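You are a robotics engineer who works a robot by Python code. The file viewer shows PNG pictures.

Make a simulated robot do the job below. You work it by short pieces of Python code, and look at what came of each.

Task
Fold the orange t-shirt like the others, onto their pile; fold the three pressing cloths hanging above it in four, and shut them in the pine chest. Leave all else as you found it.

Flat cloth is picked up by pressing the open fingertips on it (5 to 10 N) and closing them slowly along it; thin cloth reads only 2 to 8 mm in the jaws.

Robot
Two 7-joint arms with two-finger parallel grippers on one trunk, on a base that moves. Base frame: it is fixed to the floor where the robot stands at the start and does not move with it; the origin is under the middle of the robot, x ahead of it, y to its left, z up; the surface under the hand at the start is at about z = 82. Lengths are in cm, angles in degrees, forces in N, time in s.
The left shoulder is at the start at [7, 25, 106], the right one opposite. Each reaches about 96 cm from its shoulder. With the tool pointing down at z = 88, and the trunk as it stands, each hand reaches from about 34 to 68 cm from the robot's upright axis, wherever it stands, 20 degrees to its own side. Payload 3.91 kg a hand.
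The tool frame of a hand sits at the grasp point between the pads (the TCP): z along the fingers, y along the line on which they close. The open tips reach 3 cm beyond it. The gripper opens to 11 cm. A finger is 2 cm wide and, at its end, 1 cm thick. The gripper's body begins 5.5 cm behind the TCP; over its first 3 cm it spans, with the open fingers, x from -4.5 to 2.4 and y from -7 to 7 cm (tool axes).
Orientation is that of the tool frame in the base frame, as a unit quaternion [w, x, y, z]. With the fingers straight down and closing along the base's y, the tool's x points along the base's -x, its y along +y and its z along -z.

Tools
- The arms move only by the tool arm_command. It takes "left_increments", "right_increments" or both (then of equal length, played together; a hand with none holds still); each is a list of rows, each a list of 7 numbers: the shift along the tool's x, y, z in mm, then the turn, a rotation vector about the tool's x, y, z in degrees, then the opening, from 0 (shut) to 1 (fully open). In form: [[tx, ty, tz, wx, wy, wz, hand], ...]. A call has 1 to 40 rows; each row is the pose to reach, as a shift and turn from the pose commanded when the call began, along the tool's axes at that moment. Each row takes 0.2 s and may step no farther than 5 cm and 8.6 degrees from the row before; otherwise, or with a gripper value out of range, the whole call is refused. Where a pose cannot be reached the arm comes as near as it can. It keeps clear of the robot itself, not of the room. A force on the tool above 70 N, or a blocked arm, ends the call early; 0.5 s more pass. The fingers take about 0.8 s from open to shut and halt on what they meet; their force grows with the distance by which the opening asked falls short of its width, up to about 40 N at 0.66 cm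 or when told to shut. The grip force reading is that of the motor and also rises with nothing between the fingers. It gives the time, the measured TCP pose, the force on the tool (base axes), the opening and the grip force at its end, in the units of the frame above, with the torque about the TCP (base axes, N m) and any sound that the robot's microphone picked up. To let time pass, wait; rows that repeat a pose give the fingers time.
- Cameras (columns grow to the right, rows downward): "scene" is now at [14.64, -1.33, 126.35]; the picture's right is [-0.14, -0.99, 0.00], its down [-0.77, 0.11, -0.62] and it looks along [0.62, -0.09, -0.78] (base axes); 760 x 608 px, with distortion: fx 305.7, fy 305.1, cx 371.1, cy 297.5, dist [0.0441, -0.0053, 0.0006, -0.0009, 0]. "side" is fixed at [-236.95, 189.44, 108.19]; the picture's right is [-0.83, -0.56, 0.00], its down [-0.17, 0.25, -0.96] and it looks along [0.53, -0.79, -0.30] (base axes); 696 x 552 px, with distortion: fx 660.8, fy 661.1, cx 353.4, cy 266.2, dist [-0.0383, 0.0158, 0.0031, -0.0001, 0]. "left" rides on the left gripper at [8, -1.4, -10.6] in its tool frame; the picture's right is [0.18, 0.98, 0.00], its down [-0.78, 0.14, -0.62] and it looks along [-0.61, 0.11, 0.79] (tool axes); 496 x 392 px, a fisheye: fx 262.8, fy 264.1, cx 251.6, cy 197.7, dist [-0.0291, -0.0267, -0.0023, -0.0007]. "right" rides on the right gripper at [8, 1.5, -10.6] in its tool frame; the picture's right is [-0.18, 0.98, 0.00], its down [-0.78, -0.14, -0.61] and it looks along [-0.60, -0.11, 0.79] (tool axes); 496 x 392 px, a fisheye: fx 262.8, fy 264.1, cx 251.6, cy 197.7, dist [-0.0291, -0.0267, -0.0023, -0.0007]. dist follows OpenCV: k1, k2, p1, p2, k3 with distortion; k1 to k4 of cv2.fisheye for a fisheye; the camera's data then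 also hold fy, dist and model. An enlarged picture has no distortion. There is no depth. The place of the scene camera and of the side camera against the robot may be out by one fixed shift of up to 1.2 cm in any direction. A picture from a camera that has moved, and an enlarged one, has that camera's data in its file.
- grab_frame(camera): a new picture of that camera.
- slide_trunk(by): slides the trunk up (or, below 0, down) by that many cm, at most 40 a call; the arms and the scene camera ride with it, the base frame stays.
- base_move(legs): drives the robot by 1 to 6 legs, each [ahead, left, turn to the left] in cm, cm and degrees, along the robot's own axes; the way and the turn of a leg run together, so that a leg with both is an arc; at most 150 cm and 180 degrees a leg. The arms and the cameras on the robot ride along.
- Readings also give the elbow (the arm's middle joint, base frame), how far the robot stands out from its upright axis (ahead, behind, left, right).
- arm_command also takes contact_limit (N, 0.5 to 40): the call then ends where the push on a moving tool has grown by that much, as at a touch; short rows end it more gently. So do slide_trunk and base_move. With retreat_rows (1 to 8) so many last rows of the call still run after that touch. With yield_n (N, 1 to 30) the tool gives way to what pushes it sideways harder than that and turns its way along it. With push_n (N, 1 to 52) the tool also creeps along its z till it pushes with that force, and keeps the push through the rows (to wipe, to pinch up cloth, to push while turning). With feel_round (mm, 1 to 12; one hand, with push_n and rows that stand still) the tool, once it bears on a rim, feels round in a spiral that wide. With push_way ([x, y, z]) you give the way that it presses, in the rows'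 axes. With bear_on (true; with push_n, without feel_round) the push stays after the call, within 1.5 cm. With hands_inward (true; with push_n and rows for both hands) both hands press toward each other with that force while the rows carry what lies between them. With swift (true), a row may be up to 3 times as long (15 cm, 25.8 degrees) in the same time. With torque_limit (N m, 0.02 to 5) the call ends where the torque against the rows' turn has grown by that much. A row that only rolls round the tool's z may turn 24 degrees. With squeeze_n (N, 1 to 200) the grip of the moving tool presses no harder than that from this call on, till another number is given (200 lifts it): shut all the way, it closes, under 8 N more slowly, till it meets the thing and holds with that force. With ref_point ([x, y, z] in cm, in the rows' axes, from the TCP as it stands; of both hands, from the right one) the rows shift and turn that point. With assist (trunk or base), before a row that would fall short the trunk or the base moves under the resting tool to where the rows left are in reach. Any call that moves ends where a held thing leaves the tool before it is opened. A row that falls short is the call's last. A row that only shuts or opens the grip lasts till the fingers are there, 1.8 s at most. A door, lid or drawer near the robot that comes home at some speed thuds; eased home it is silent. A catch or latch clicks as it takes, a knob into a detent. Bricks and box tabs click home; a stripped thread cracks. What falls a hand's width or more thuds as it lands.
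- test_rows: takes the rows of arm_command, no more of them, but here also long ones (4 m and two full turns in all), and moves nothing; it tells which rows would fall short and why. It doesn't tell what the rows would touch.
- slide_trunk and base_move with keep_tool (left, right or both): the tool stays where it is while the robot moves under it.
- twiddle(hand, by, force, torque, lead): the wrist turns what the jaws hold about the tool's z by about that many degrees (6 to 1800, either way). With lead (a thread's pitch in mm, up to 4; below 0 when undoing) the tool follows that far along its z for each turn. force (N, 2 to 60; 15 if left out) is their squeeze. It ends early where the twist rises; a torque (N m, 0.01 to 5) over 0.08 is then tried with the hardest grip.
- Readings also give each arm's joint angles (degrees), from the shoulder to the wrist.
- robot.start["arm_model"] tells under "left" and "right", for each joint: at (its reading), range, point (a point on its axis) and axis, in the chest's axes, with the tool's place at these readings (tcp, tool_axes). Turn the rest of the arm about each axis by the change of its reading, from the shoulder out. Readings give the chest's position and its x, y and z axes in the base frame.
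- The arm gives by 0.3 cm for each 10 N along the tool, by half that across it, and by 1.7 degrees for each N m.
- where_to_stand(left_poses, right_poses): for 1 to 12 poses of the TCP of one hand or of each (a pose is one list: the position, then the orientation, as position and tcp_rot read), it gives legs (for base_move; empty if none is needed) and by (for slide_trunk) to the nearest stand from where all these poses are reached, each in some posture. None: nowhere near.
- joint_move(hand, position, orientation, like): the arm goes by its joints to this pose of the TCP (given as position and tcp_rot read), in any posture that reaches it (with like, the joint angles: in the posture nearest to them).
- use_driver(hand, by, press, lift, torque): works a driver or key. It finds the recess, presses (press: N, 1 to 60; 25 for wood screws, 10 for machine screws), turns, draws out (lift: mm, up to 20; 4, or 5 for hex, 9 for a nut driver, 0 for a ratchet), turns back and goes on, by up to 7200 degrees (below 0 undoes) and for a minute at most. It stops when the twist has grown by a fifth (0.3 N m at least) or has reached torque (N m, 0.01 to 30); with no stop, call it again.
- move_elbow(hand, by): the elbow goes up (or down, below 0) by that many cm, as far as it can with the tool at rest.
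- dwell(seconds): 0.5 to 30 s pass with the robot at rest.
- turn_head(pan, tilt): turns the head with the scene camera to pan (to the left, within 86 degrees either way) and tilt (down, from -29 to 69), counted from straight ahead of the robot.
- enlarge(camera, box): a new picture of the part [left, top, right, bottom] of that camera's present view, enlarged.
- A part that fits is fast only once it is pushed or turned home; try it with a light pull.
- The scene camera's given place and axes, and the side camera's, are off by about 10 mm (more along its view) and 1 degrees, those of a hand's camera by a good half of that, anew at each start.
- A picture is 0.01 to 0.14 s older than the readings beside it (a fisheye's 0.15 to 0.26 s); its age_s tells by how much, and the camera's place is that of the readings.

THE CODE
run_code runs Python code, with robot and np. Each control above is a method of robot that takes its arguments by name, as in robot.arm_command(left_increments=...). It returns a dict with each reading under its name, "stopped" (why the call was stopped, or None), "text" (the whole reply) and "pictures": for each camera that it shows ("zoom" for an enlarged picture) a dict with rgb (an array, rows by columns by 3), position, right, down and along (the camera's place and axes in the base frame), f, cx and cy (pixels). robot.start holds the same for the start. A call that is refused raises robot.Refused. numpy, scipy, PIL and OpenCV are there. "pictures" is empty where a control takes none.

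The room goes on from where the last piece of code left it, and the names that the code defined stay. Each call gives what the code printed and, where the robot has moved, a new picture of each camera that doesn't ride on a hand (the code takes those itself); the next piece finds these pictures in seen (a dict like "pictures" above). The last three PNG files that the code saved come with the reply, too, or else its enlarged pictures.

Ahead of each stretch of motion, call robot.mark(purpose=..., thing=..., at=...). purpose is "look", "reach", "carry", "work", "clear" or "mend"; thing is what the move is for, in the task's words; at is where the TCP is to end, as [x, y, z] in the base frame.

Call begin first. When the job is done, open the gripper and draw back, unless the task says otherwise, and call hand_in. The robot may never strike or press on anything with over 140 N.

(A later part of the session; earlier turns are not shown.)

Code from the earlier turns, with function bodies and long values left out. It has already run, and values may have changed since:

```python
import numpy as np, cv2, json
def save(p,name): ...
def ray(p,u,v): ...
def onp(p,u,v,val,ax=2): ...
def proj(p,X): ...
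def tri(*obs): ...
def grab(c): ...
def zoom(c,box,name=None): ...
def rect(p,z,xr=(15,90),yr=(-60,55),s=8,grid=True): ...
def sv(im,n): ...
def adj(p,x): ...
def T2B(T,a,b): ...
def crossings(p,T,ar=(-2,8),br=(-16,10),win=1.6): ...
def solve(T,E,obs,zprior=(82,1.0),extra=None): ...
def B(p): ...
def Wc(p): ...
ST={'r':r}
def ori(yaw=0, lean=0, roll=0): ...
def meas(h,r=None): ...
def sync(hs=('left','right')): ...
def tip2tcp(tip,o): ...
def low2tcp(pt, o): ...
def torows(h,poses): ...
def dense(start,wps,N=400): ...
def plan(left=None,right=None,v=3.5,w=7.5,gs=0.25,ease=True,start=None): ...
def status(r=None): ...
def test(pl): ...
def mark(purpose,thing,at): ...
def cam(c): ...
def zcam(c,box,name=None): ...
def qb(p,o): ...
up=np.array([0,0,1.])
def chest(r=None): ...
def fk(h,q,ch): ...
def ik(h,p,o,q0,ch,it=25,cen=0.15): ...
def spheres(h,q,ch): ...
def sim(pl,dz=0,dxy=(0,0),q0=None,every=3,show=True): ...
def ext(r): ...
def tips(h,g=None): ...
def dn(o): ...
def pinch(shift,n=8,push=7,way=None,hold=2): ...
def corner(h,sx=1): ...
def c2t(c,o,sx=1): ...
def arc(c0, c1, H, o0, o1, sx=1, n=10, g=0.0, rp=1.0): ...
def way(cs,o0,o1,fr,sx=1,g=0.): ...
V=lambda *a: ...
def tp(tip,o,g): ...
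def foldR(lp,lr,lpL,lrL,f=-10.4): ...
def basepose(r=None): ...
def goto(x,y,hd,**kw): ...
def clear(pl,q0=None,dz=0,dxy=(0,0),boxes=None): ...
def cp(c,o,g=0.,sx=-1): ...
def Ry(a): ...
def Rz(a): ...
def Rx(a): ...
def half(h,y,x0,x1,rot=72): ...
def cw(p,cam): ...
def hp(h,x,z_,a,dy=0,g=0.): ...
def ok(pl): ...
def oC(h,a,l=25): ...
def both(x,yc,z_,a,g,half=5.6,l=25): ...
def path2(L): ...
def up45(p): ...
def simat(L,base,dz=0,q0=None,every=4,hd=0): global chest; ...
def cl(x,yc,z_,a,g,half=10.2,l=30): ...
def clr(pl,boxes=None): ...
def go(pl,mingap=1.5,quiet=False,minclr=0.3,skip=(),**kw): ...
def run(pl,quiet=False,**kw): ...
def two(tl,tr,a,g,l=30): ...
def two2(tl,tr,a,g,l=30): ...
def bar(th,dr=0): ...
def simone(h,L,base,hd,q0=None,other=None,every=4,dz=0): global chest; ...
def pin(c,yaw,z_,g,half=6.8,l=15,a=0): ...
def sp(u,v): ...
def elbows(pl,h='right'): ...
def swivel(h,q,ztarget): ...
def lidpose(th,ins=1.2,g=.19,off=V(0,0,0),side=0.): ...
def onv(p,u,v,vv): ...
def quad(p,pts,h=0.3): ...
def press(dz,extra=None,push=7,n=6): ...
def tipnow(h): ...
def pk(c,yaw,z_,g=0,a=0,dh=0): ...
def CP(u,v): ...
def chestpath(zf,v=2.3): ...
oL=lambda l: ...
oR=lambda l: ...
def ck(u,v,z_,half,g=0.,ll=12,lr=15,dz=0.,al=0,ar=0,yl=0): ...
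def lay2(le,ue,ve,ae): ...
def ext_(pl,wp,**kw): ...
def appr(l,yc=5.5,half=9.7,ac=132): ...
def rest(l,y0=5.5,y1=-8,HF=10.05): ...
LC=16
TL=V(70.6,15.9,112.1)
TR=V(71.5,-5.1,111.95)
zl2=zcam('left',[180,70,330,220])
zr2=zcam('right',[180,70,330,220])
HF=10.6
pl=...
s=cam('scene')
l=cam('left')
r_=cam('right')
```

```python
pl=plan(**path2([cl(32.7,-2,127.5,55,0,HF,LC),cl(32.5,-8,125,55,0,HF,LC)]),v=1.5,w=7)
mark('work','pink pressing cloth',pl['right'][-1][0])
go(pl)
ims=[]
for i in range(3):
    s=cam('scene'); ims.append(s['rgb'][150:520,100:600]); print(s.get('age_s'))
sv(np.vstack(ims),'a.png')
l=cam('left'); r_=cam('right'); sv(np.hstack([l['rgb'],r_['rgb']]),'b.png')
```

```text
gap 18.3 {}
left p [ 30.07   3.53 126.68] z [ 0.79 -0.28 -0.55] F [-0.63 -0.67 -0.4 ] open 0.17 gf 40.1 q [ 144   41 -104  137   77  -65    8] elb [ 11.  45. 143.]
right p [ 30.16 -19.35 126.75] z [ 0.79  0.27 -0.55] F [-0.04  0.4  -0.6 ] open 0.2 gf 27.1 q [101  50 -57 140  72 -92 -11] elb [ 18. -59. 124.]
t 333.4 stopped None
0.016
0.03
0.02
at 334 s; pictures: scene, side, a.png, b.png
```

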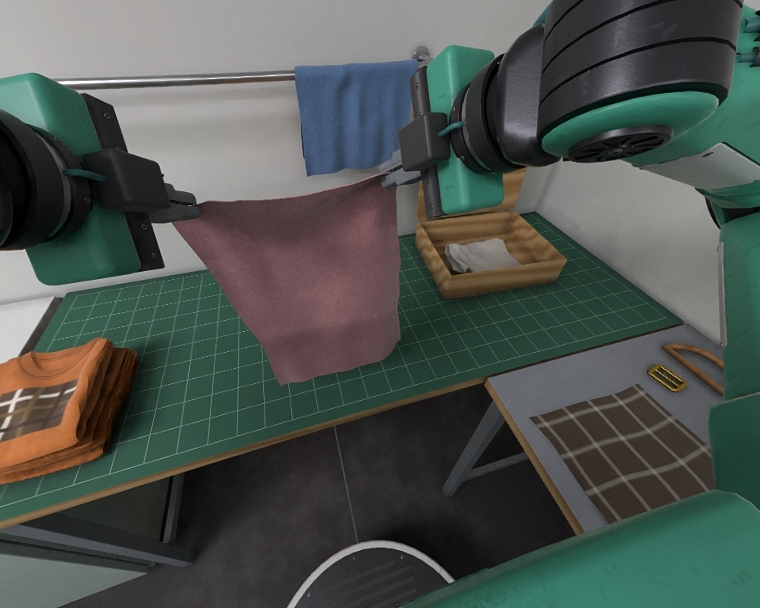

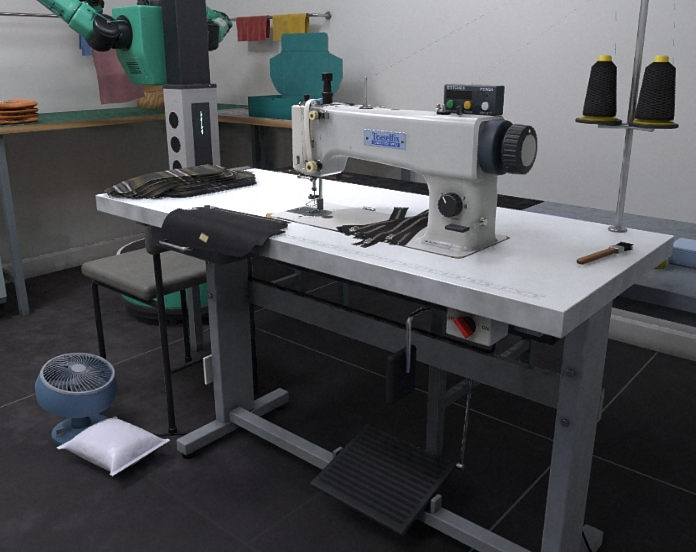

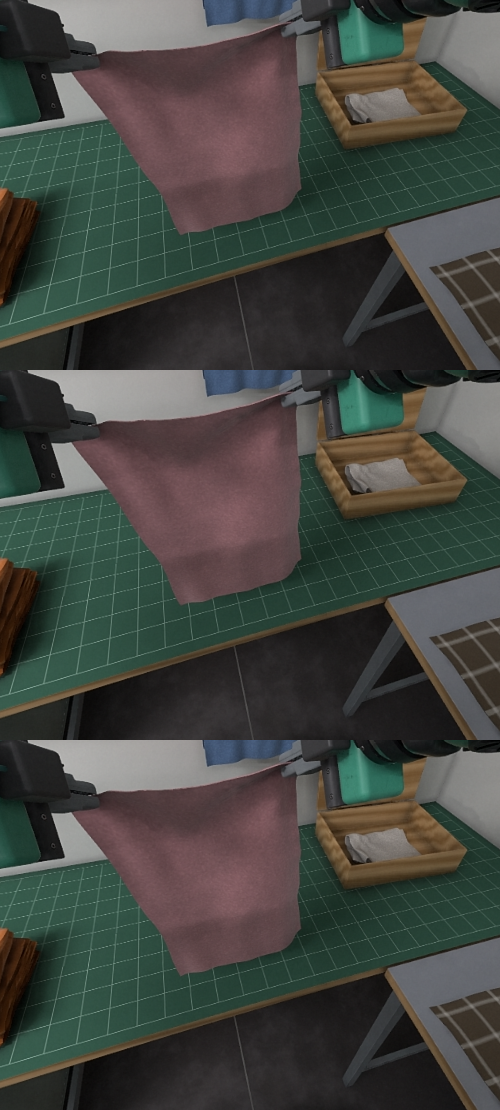

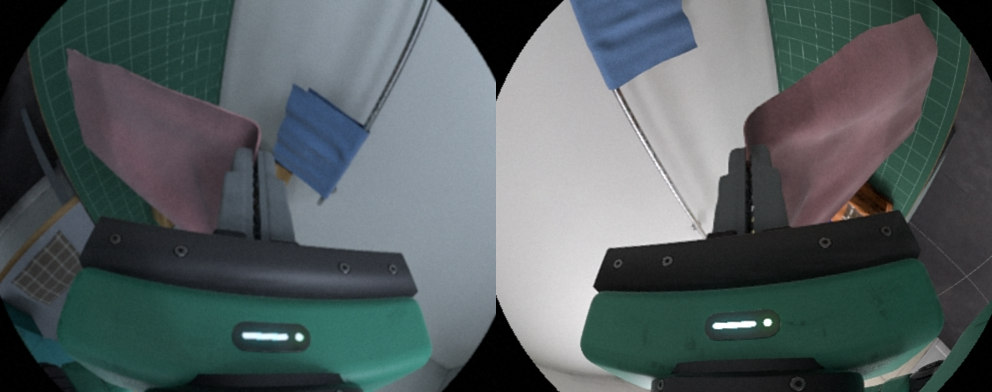

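```python
s=cam('scene'); l=cam('left'); r_=cam('right')
z=zcam('scene',[250,290,430,410],'a.png'); sv(np.hstack([l['rgb'],r_['rgb']]),'b.png')
```

```text
at 334 s; pictures: a.png, b.png
```

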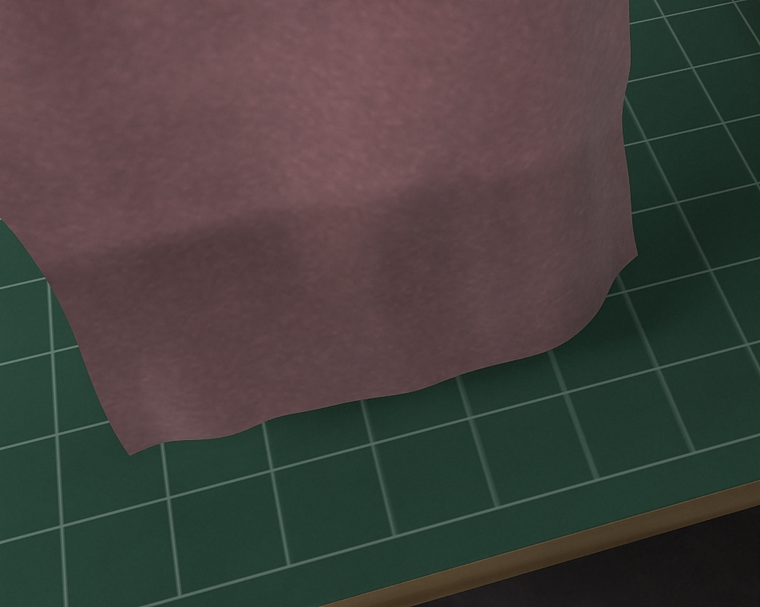

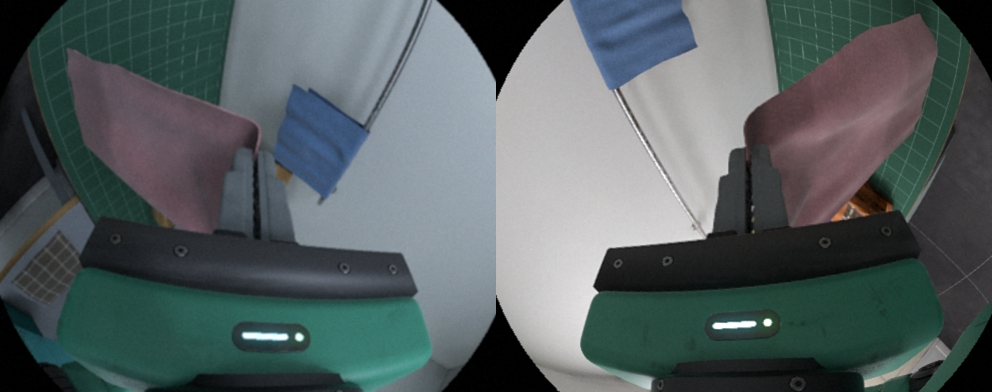

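```python
a_=tri((z,129,454),(l,67,49)); b_=tri((z,637,255),(r_,423,14)); print(a_,b_)
for uv in [(129,454),(240,432),(400,392),(550,350),(590,322),(615,277),(637,255)]: print(onp(z,*uv,a_[0][2]))
```

```text
(array([32.56,  1.28, 87.22]), [0.39, 0.39]) (array([ 34.87, -23.23,  89.27]), [0.27, 0.27])
[32.19  1.49 87.22]
[31.86 -3.42 87.22]
[ 31.79 -10.8   87.22]
[ 31.96 -18.13  87.22]
[ 32.91 -20.45  87.22]
[ 35.06 -22.5   87.22]
[ 36.02 -24.02  87.22]
at 334 s; pictures: none, as the robot has not moved
```

```python
ims=[]
for i in range(3):
    ext(robot.dwell(seconds=0.5)); z=zcam('scene',[250,290,430,410]); ims.append(cv2.resize(z['rgb'],None,fx=.5,fy=.5))
sv(np.hstack(ims),'c.png')
l=cam('left'); r_=cam('right'); sv(z['rgb'],'a.png'); sv(np.hstack([l['rgb'],r_['rgb']]),'b.png')
```

```text
trunk travel left (down, up): [-61.2, 32.8]
robot x, y, heading: [-15.24, -3.03, -6.5]
chest position: [-14.96, -2.71, 117.64]
head pan, tilt: [-15.1, 45.0]
trunk travel left (down, up): [-61.2, 32.8]
robot x, y, heading: [-15.24, -3.02, -6.5]
chest position: [-14.96, -2.71, 117.64]
head pan, tilt: [-15.1, 45.0]
trunk travel left (down, up): [-61.2, 32.8]
robot x, y, heading: [-15.24, -3.02, -6.5]
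chest position: [-14.96, -2.71, 117.64]
head pan, tilt: [-15.1, 45.0]
at 336 s; pictures: scene, side, c.png, a.png, b.png
```

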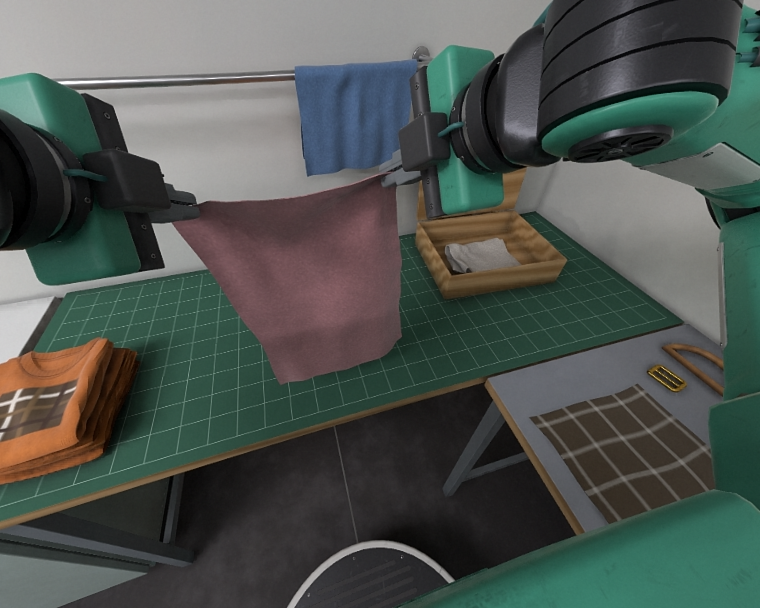

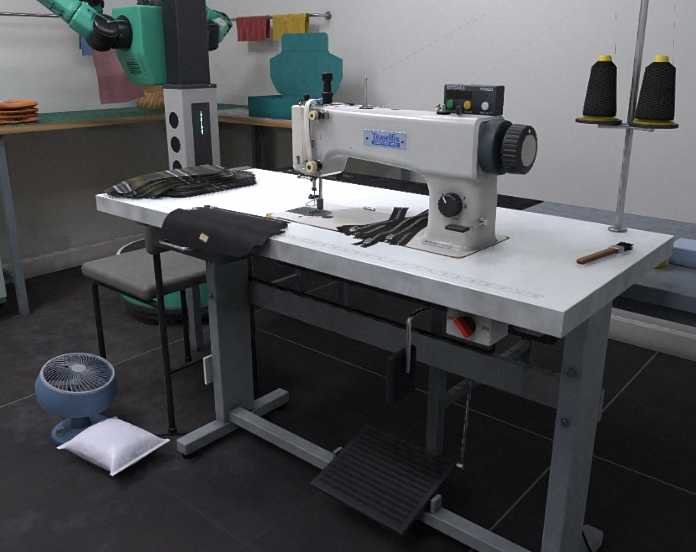

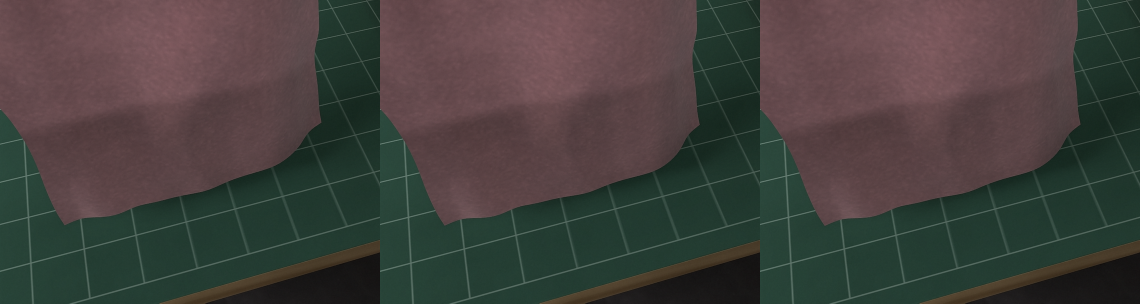

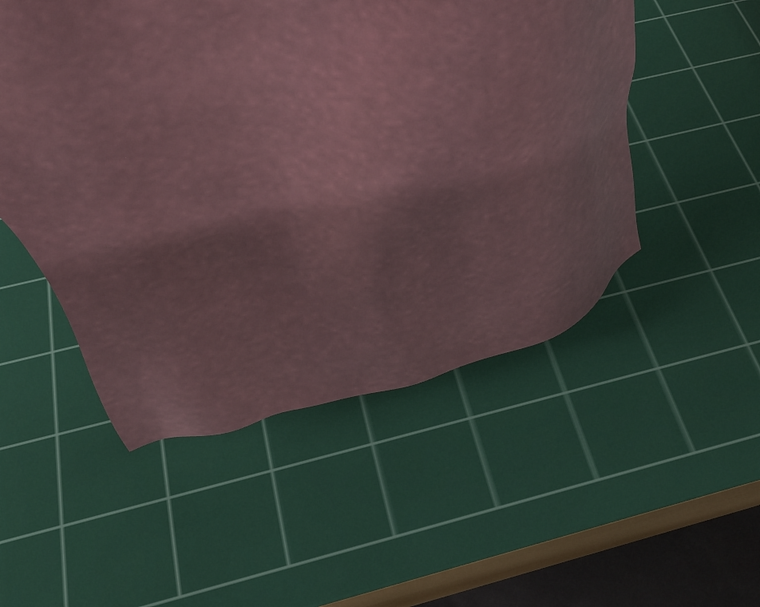

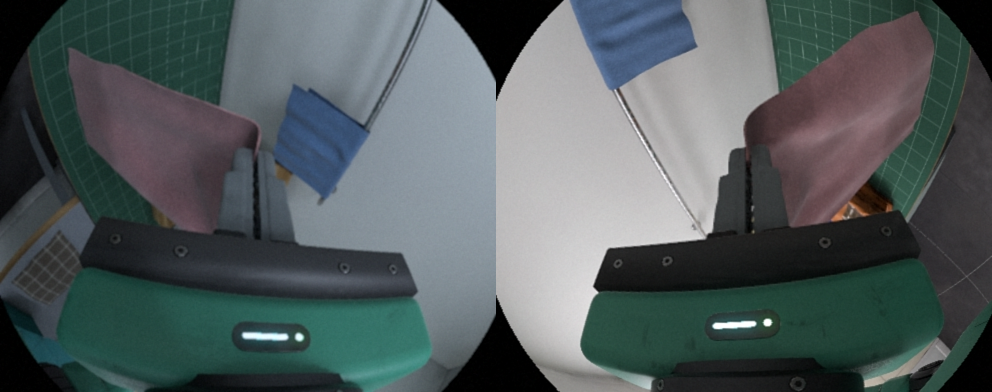

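```python
def clo(x,yc,z_,a,g,dz=0.,dx=0.,half=None):
    half=half or HF
    return two(V(x-dx/2,yc+half,z_+dz/2),V(x+dx/2,yc-half,z_-dz/2),a,g,l=LC)
pl=plan(**path2([clo(32.6,-8,121.5,55,0,1.3),clo(33.8,-8,118.4,52,0,1.3),clo(39.5,-8,113.3,46,0,1.3),clo(55,-8,99,32,0,1.3)]),v=2.2,w=6)
mark('work','pink pressing cloth',pl['right'][-1][0])
go(pl)
s=cam('scene'); sv(rect(s,82,xr=(22,68),yr=(-32,16),s=14),'a.png')
l=cam('left'); r_=cam('right'); sv(np.hstack([l['rgb'],r_['rgb']]),'b.png')
```

```text
gap 18.4 {}
left p [ 53.58   3.49 102.13] z [ 0.51 -0.28 -0.81] F [-0.44 -0.55 -0.4 ] open 0.17 gf 40.5 q [ 111   30 -118  100   77  -44  -16] elb [ 26.  39. 130.]
right p [ 53.34 -19.39 100.72] z [ 0.51  0.28 -0.81] F [-0.03  0.3  -0.1 ] open 0.2 gf 27.6 q [ 76  42 -74 102  64 -68 -35] elb [ 22. -55. 111.]
t 339.9 stopped None
at 340 s; pictures: scene, side, a.png, b.png
```

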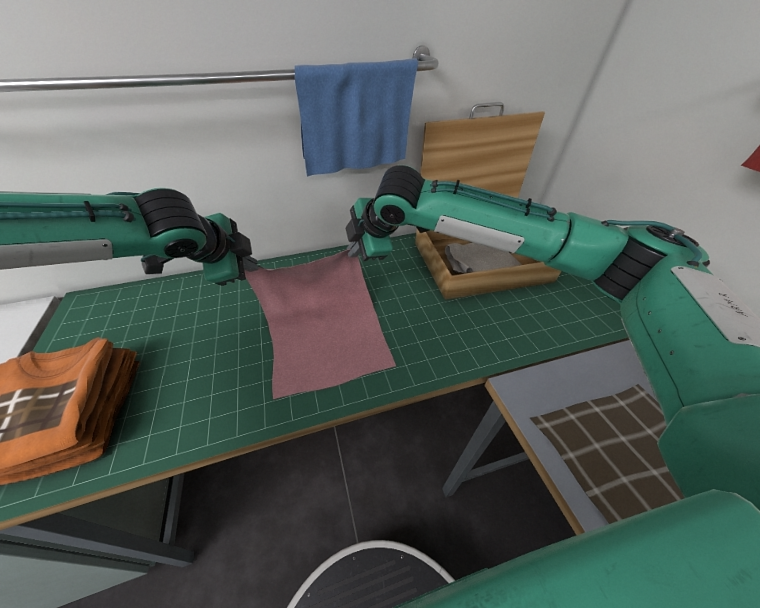

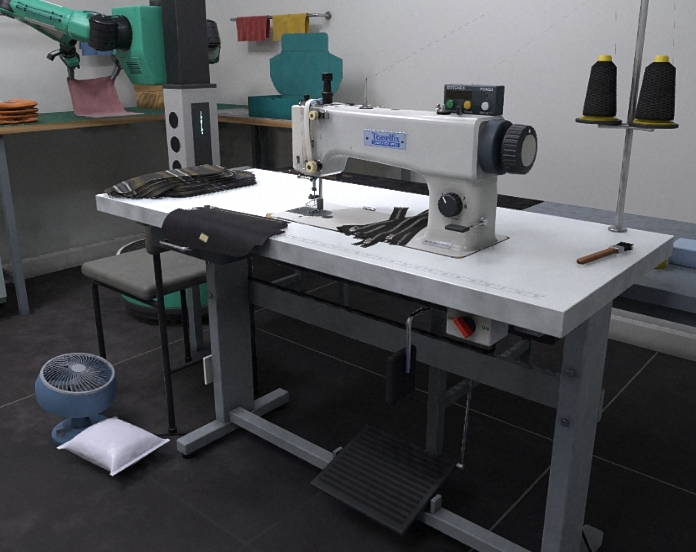

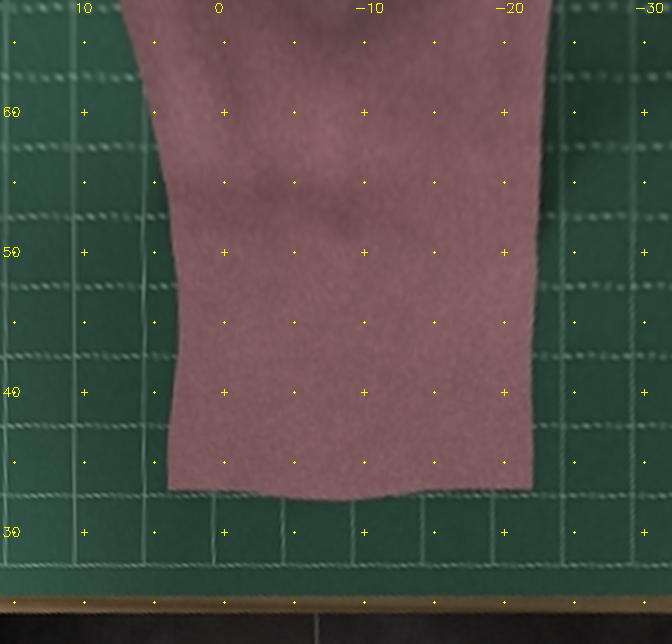

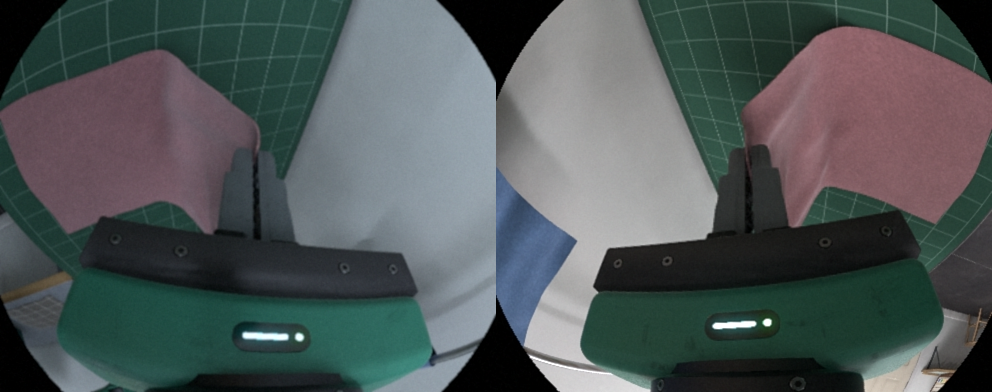

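```python
pl=plan(**path2([clo(50.5,-8.3,95.3,36,0,1.0,.4),clo(43.5,-8.8,90,42,0,.5,.8),clo(38,-9.0,86,45,0,.5,1.0)]),v=2.4,w=6)
go(pl)
s=cam('scene'); z=zcam('scene',[245,280,425,424]); sv(z['rgb'],'a.png')
l=cam('left'); r_=cam('right'); sv(np.hstack([l['rgb'],r_['rgb']]),'b.png')
zl2=zcam('left',[150,50,330,230]); zr2=zcam('right',[170,50,350,230])
sv(np.hstack([zl2['rgb'],zr2['rgb']]),'c.png')
```

```text
gap 18.4 {('right', 'table'): (3.5, 11, 20)}
left p [35.59  2.45 88.3 ] z [ 0.68 -0.27 -0.68] F [-0.31 -0.84 -0.3 ] open 0.17 gf 40.4 q [  91   33 -122  129   17  -66   27] elb [ 27.  41. 117.]
right p [ 36.36 -20.33  87.78] z [ 0.68  0.28 -0.68] F [ 0.28  0.23 -0.2 ] open 0.2 gf 26.8 q [ 54  55 -81 131  20 -62 -10] elb [ 12. -61. 103.]
t 342.9 stopped None
at 343 s; pictures: scene, side, a.png, b.png, c.png
```

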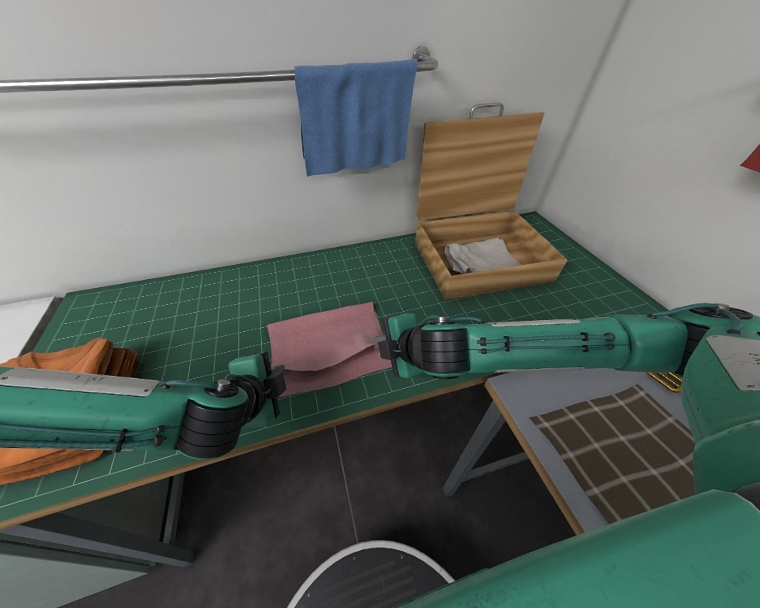

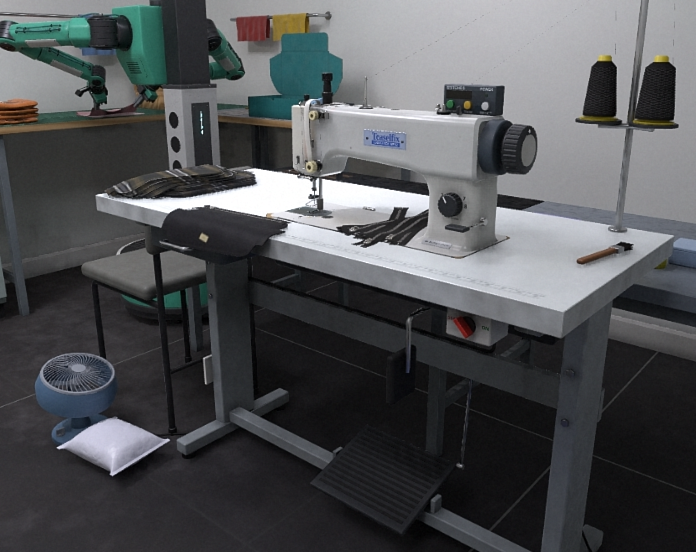

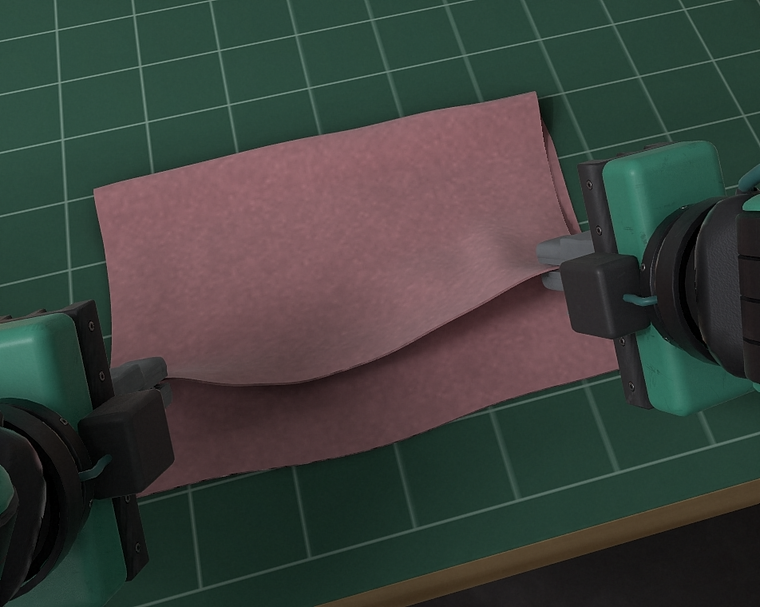

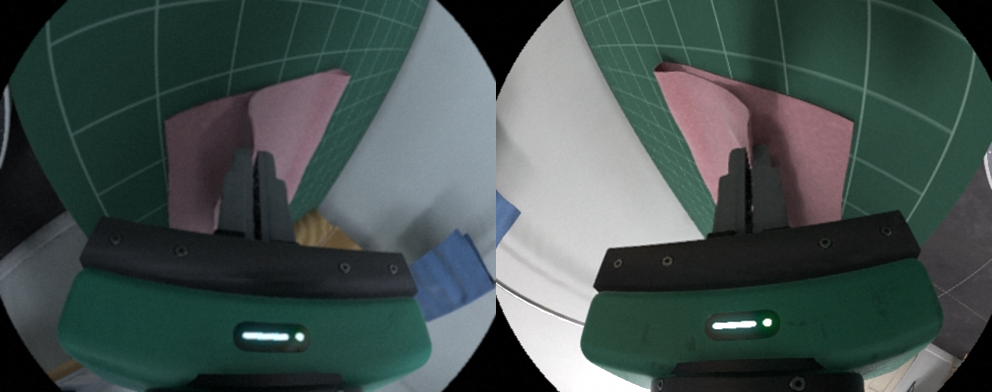

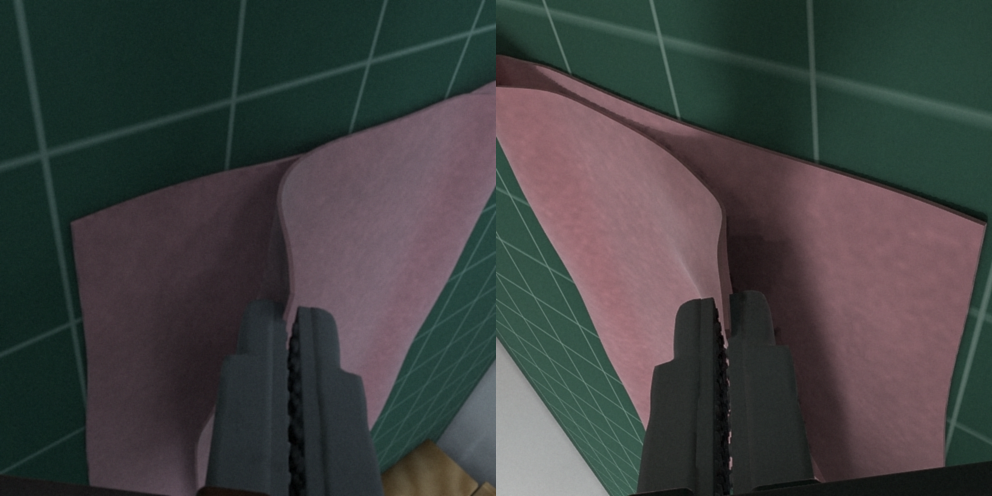

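```python
def intool(h,p_,u,v,xv):
    P,o=meas(h); O,d=ray(p_,u,v); O=o.inv().apply(O-P); d=o.inv().apply(d); X=O+d*(xv-O[0])/d[0]; return X,P+o.apply(X)
for xv in (1.5,2,2.5): print(xv,intool('left',zl2,292,293,xv),intool('right',zr2,233,335,xv))
print('NL',onp(zl2,72,222,82.55),onp(zl2,72,222,82.0),'NR',onp(zr2,490,223,82.2))
print('L lower edge',[onp(zl2,*uv,82.55) for uv in [(230,168),(350,133),(496,82)]])
print('R lower edge',[onp(zr2,*uv,82.2) for uv in [(320,162),(180,120),(70,72)]])
print(tipnow('left'),tipnow('right'))
sv(rect(z,83,xr=(28,60),yr=(-28,10),s=16),'a.png')
```

```text
1.5 (array([ 1.5 , -0.23,  2.73]), array([37.58,  3.14, 85.99])) (array([1.5 , 0.44, 0.08]), array([ 36.39, -21.74,  87.12]))
2 (array([ 2.  , -0.33,  1.7 ]), array([36.9 ,  3.91, 86.52])) (array([ 2.  ,  0.51, -0.76]), array([ 35.88, -22.46,  87.55]))
2.5 (array([ 2.5 , -0.44,  0.68]), array([36.22,  4.67, 87.04])) (array([ 2.5 ,  0.57, -1.6 ]), array([ 35.36, -23.17,  87.97]))
NL [33.83  4.26 82.55] [34.11  3.79 82.  ] NR [ 33.24 -22.49  82.2 ]
L lower edge [array([38.26,  4.29, 82.55]), array([42.83,  4.12, 82.55]), array([50.54,  4.18, 82.55])]
R lower edge [array([ 37.61, -22.64,  82.2 ]), array([ 42.48, -22.55,  82.2 ]), array([ 47.28, -22.99,  82.2 ])]
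[37.64  1.63 86.27] [ 38.38 -19.49  85.73]
at 343 s; pictures: a.png
```

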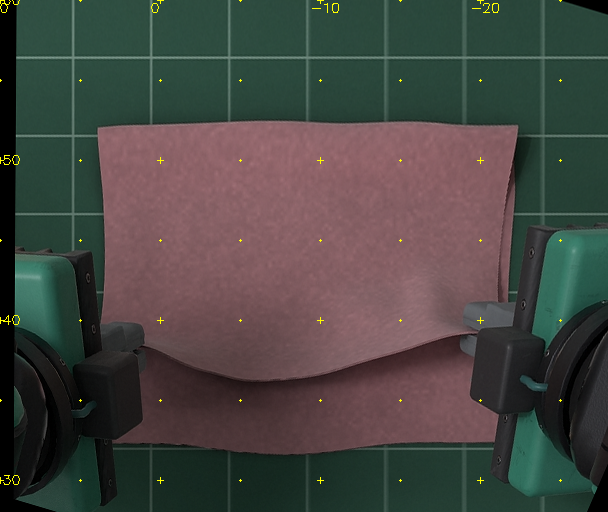

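```python
TL=V(35.3,1.8,83.9); TR=V(36.2,-20.2,83.5)
pl=plan(**path2([two(TL,TR,45,0,l=LC)]),v=1.5,w=6)
go(pl)
z=zcam('scene',[245,280,425,424]); sv(rect(z,82.5,xr=(28,60),yr=(-28,10),s=16),'a.png')
zl2=zcam('left',[150,50,330,230]); zr2=zcam('right',[170,50,350,230])
sv(np.hstack([zl2['rgb'],zr2['rgb']]),'c.png')
```

```text
gap 18.5 {('left', 'table'): (1.6, 4, 20), ('right', 'table'): (1.2, 4, 20)}
left p [33.45  2.61 85.91] z [ 0.68 -0.28 -0.68] F [-0.47 -1.26 -0.2 ] open 0.17 gf 40.0 q [  88   32 -124  130   12  -68   30] elb [ 27.  41. 115.]
right p [ 34.03 -20.96  85.48] z [ 0.67  0.28 -0.69] F [-0.01  1.   -0.1 ] open 0.2 gf 26.9 q [ 50  56 -82 132  14 -61  -8] elb [ 10. -61. 102.]
t 344.3 stopped None
at 344 s; pictures: scene, side, a.png, c.png
```

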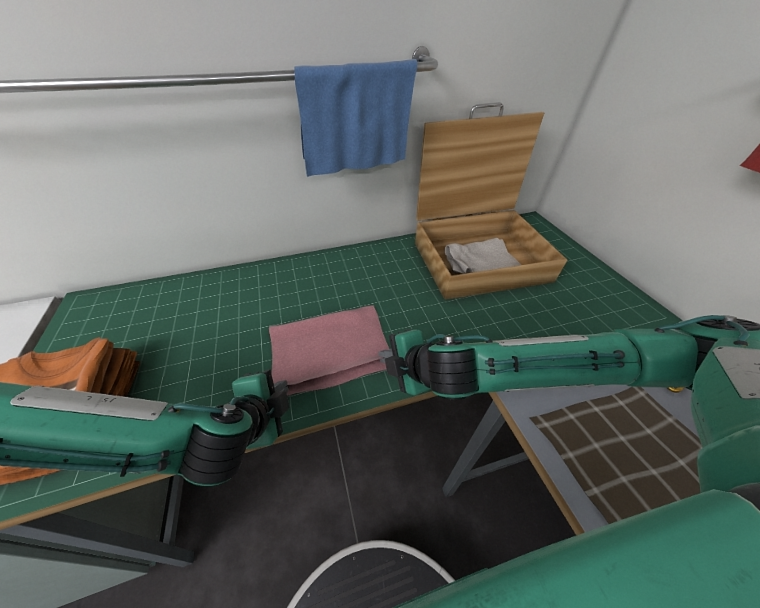

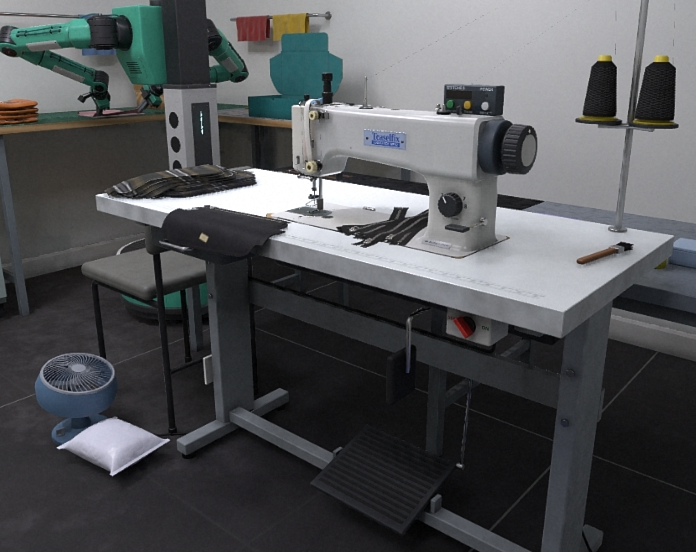

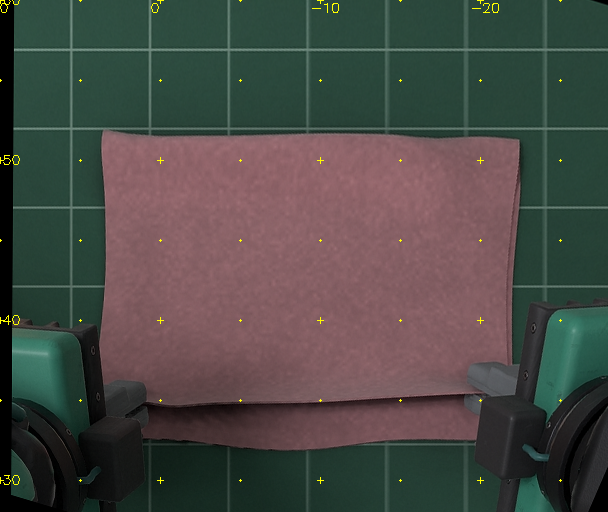

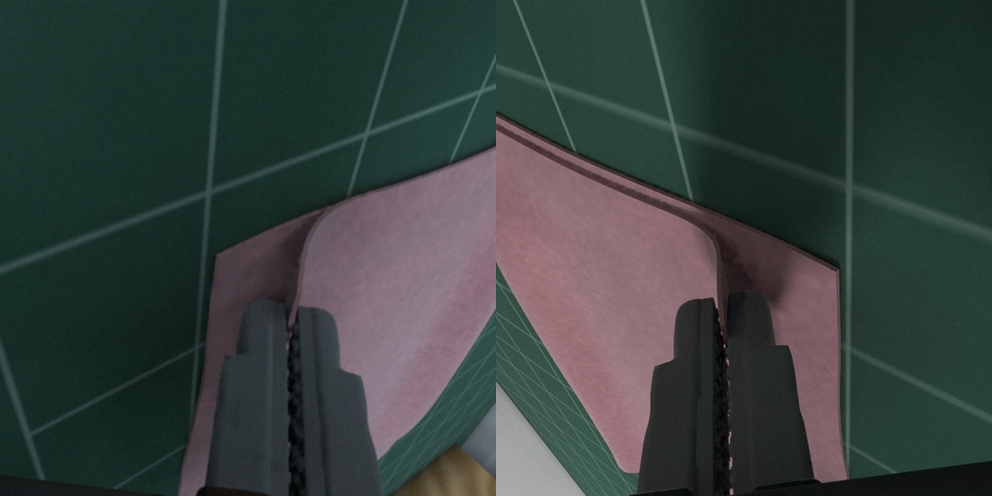

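```python
def off2(dx,dy,dz,a,g): return two(TL+V(dx,dy,dz),TR+V(dx,-dy,dz),a,g,l=LC)
p1=plan(**path2([off2(0.1,-0.1,0.35,45,.1)]),gs=.05,ease=False)
pl=ext_(p1,[off2(-1.2,1.3,0.6,45,.1),off2(-2.6,3.2,1.4,45,.12),off2(-2.8,5,6,38,.25),off2(-1,5,12,25,.4)],v=2.0,w=6)
mark('clear','pink pressing cloth',pl['right'][-1][0])
go(pl)
z=zcam('scene',[245,280,425,424]); sv(rect(z,82.3,xr=(28,60),yr=(-28,10),s=18),'a.png')
l=cam('left'); r_=cam('right'); sv(np.hstack([l['rgb'],r_['rgb']]),'b.png')
```

```text
gap 19.0 {('left', 'table'): (1.7, 0, 20), ('right', 'table'): (1.3, 0, 20)}
left p [33.17  7.6  98.52] z [ 0.41 -0.27 -0.87] F [-0.14 -0.62 -0.6 ] open 4.29 gf 0.0 q [ 114   43 -122  134   64  -52    7] elb [ 20.  47. 129.]
right p [ 33.84 -25.97  98.05] z [ 0.4   0.28 -0.87] F [ 0.07  0.31 -0.1 ] open 4.29 gf 0.1 q [ 71  64 -74 134  66 -70 -24] elb [ 10. -65. 112.]
t 347.6 stopped None
at 348 s; pictures: scene, side, a.png, b.png
```

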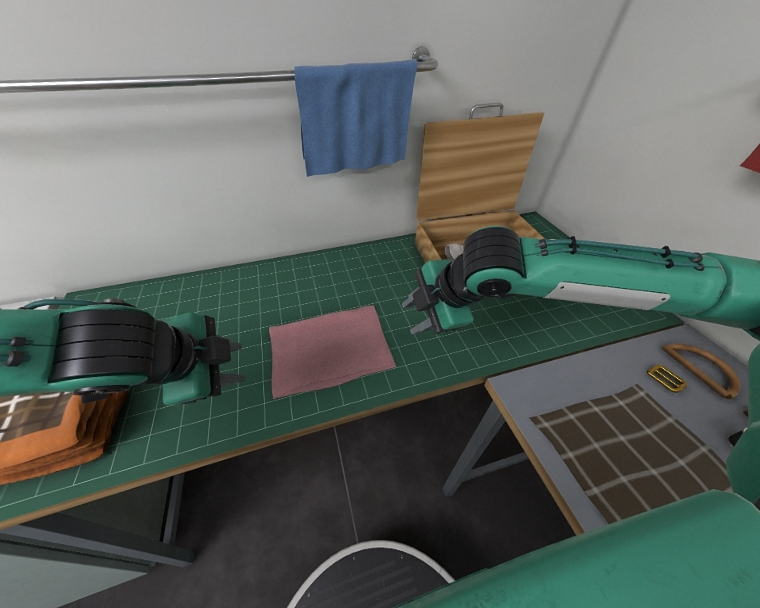

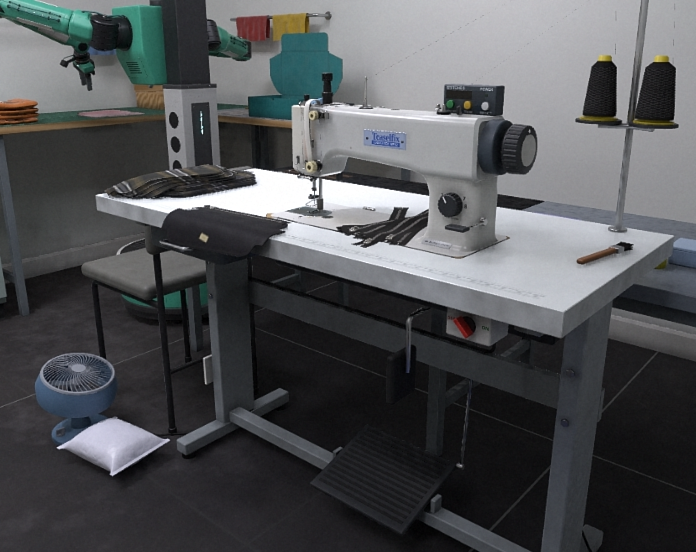

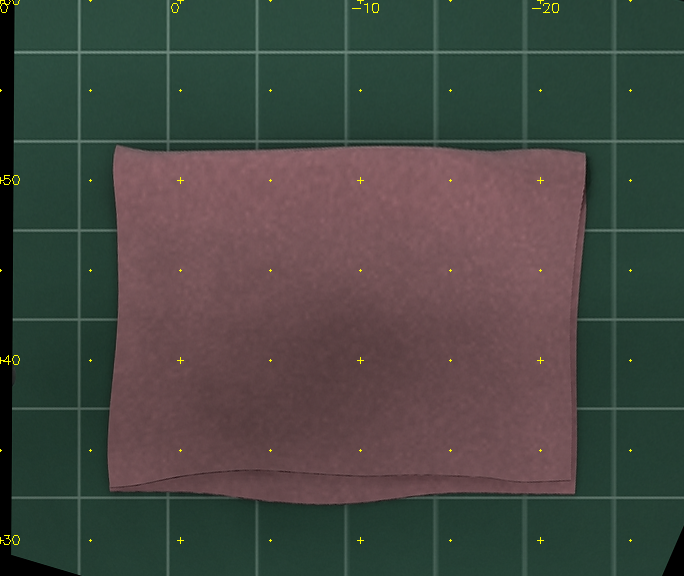

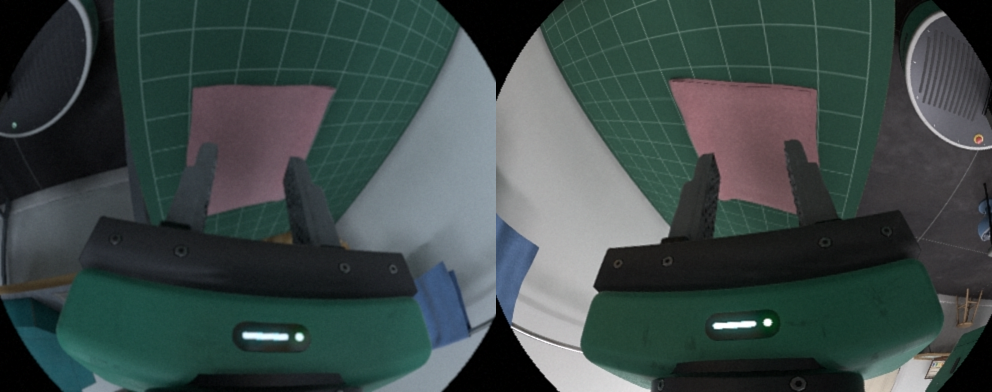

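```python
cM=(41.9,-9.15)
def topin(c,yaw=-90,half=8.5,zf=86):
    return [pin((c[0]-3,c[1]),yaw*.33,96,.5,half=13,l=15,a=15),pin((c[0]-1,c[1]),yaw*.7,94,.5,half=10.5,l=15,a=5),pin(c,yaw,90,.5,half=half),pin(c,yaw,zf,.5,half=half)]
pl=plan(**path2(topin(cM)),v=3.5,w=7.5)
test(pl); sim(pl,every=3); print({k:v for k,v in clr(pl).items() if v[0]<6})
```

```text
16 every row is in reach
0 err 0.0 gap 28.5 tab 18.4 xhi 39 [ 101   47 -107  131   67  -60   -4] [ 72  63 -75 133  66 -72 -20]
3 err 0.0 gap 24.4 tab 19.7 xhi 48 [  97   40 -101  110   89  -59  -43] [ 76  55 -77 135  65 -84   8]
6 err 0.0 gap 20.7 tab 20.1 xhi 57 [ 92  28 -95  89 102 -71 -75] [ 82  46 -84 133  68 -89  37]
9 err 0.0 gap 17.9 tab 19.2 xhi 63 [  89   15  -93   69  106  -84 -100] [ 86  37 -90 129  70 -88  64]
12 err 0.0 gap 12.5 tab 16.6 xhi 61 [  88    3  -96   55  105  -91 -121] [ 86  29 -95 122  68 -87  88]
15 err 0.0 gap 11.0 tab 11.6 xhi 61 [  84    0  -96   51  101  -90 -129] [ 82  27 -99 119  63 -83  96]
{'err': 0.0, 'gap': 11.0, 'table': 11.6, 'xmax': 62.7}
{('left', 'table'): (4.1, 'row', 15, 'sph', 20), ('right', 'table'): (4.1, 'row', 15, 'sph', 20)}
at 348 s; pictures: scene, side
```

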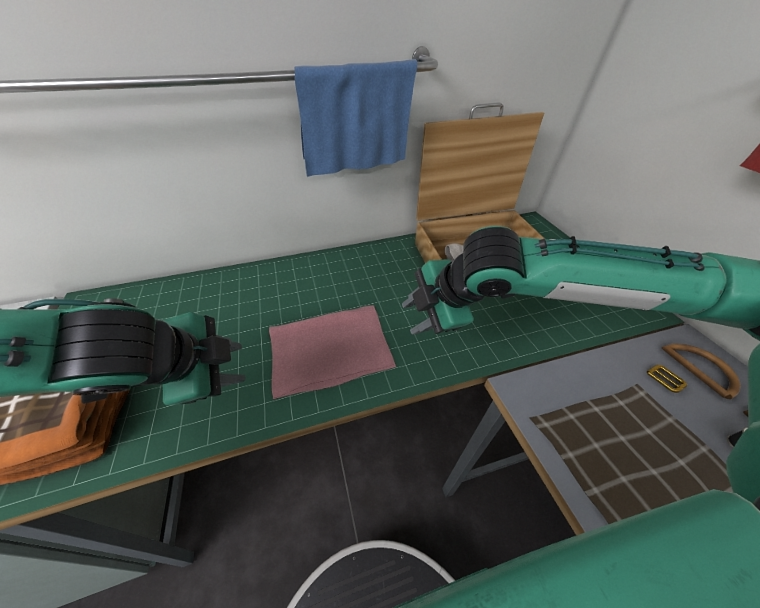

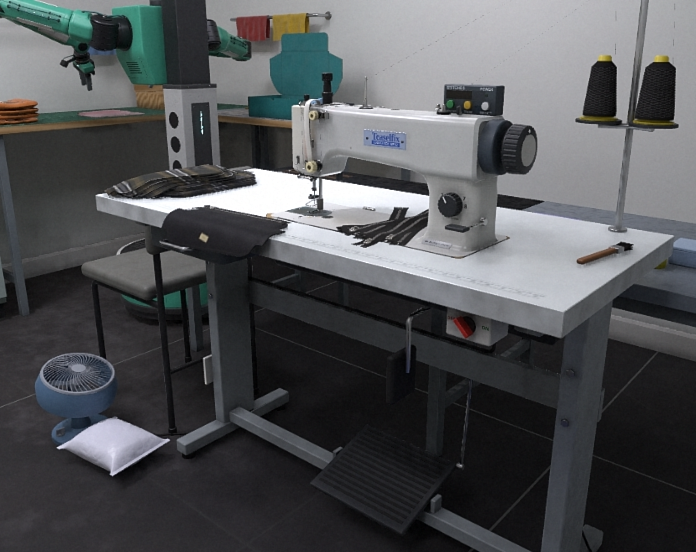

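```python
cM=(42.15,-9.15)
pl=plan(**path2(topin(cM,half=8.15)),v=3.5,w=7.5)
test(ext_(pl,[pin(cM,-90,82.3,.5,half=8.15)]))
mark('reach','pink pressing cloth',pl['right'][-1][0])
go(pl)
l=cam('left'); r_=cam('right'); sv(np.hstack([l['rgb'],r_['rgb']]),'b.png')
def ov(h,zt,xr,yr,s=22):
    p=cam(h); im=rect(p,zt,xr=xr,yr=yr,s=s); P,o=meas(h); g=ST['r'][h+'_opening']/2
    for sy in (1,-1):
        q=[P+o.apply([sx,sy*(g+e),3]) for sx,e in ((1,0),(1,1),(-1,1),(-1,0))]
        cv2.polylines(im,[np.array([[(yr[1]-a[1])*s,(xr[1]-a[0])*s] for a in q]).astype(np.int32)],True,(0,255,255),1)
    return im
sv(np.hstack([ov('left',82.9,(40,58),(-24,6),16),ov('right',82.3,(27,45),(-24,6),16)]),'a.png')
```

```text
20 every row is in reach
gap 10.6 {}
left p [51.23 -9.18 88.88] z [-0.25  0.   -0.97] F [-0.02  0.2  -0.3 ] open 5.51 gf 0.0 q [  91   -1 -111   53  116  -83 -130] elb [ 32.  18. 117.]
right p [33.03 -9.11 88.94] z [ 0.25  0.   -0.97] F [-0.23  0.28 -0.1 ] open 5.48 gf 0.1 q [ 66  27 -81 120  55 -98  87] elb [ 25. -46. 103.]
t 351.3 stopped None
at 351 s; pictures: scene, side, b.png, a.png
```

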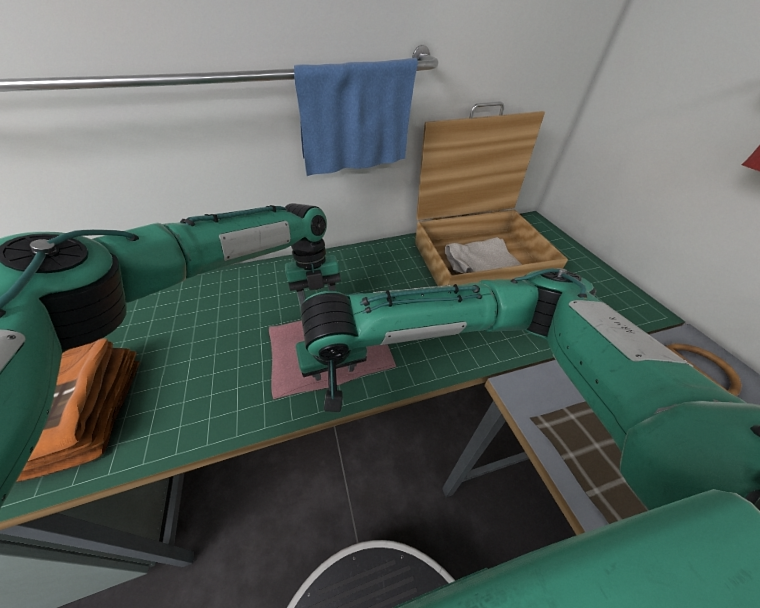

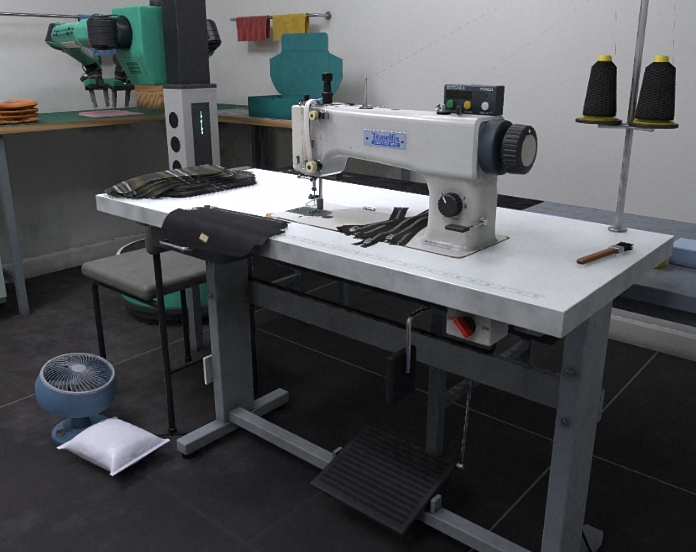

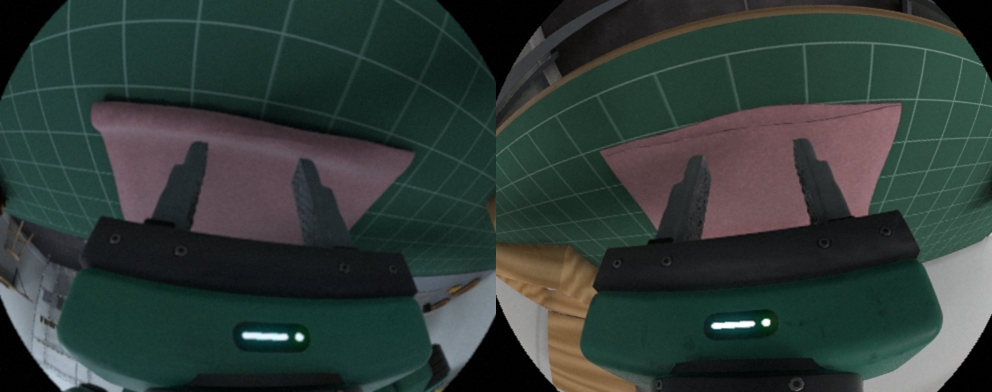

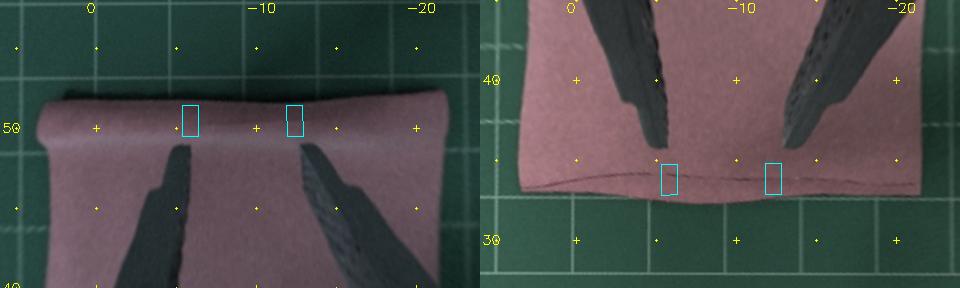

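```python
w=pin((42.1,-9.1),-90,83.5,.5,half=7.85)
w['left']=(w['left'][0]+0.35*up,)+w['left'][1:]; w['right']=(w['right'][0]-0.35*up,)+w['right'][1:]
pl=plan(**path2([w]),v=1.5,w=6)
go(pl,quiet=True)
f=press(0.6,push=10)
sv(np.hstack([ov('left',82.9,(40,58),(-24,6),16),ov('right',82.3,(27,45),(-24,6),16)]),'a.png')
l=cam('left'); r_=cam('right'); sv(np.hstack([l['rgb'],r_['rgb']]),'b.png')
```

```text
gap 10.5 {('left', 'table'): (2.0, 3, 20), ('right', 'table'): (1.3, 3, 20)}
Fz [np.float64(9.499999999999998), np.float64(9.099999999999998)] [51.15 -9.16 82.59] [33.14 -8.97 82.03]
at 354 s; pictures: scene, side, a.png, b.png
```

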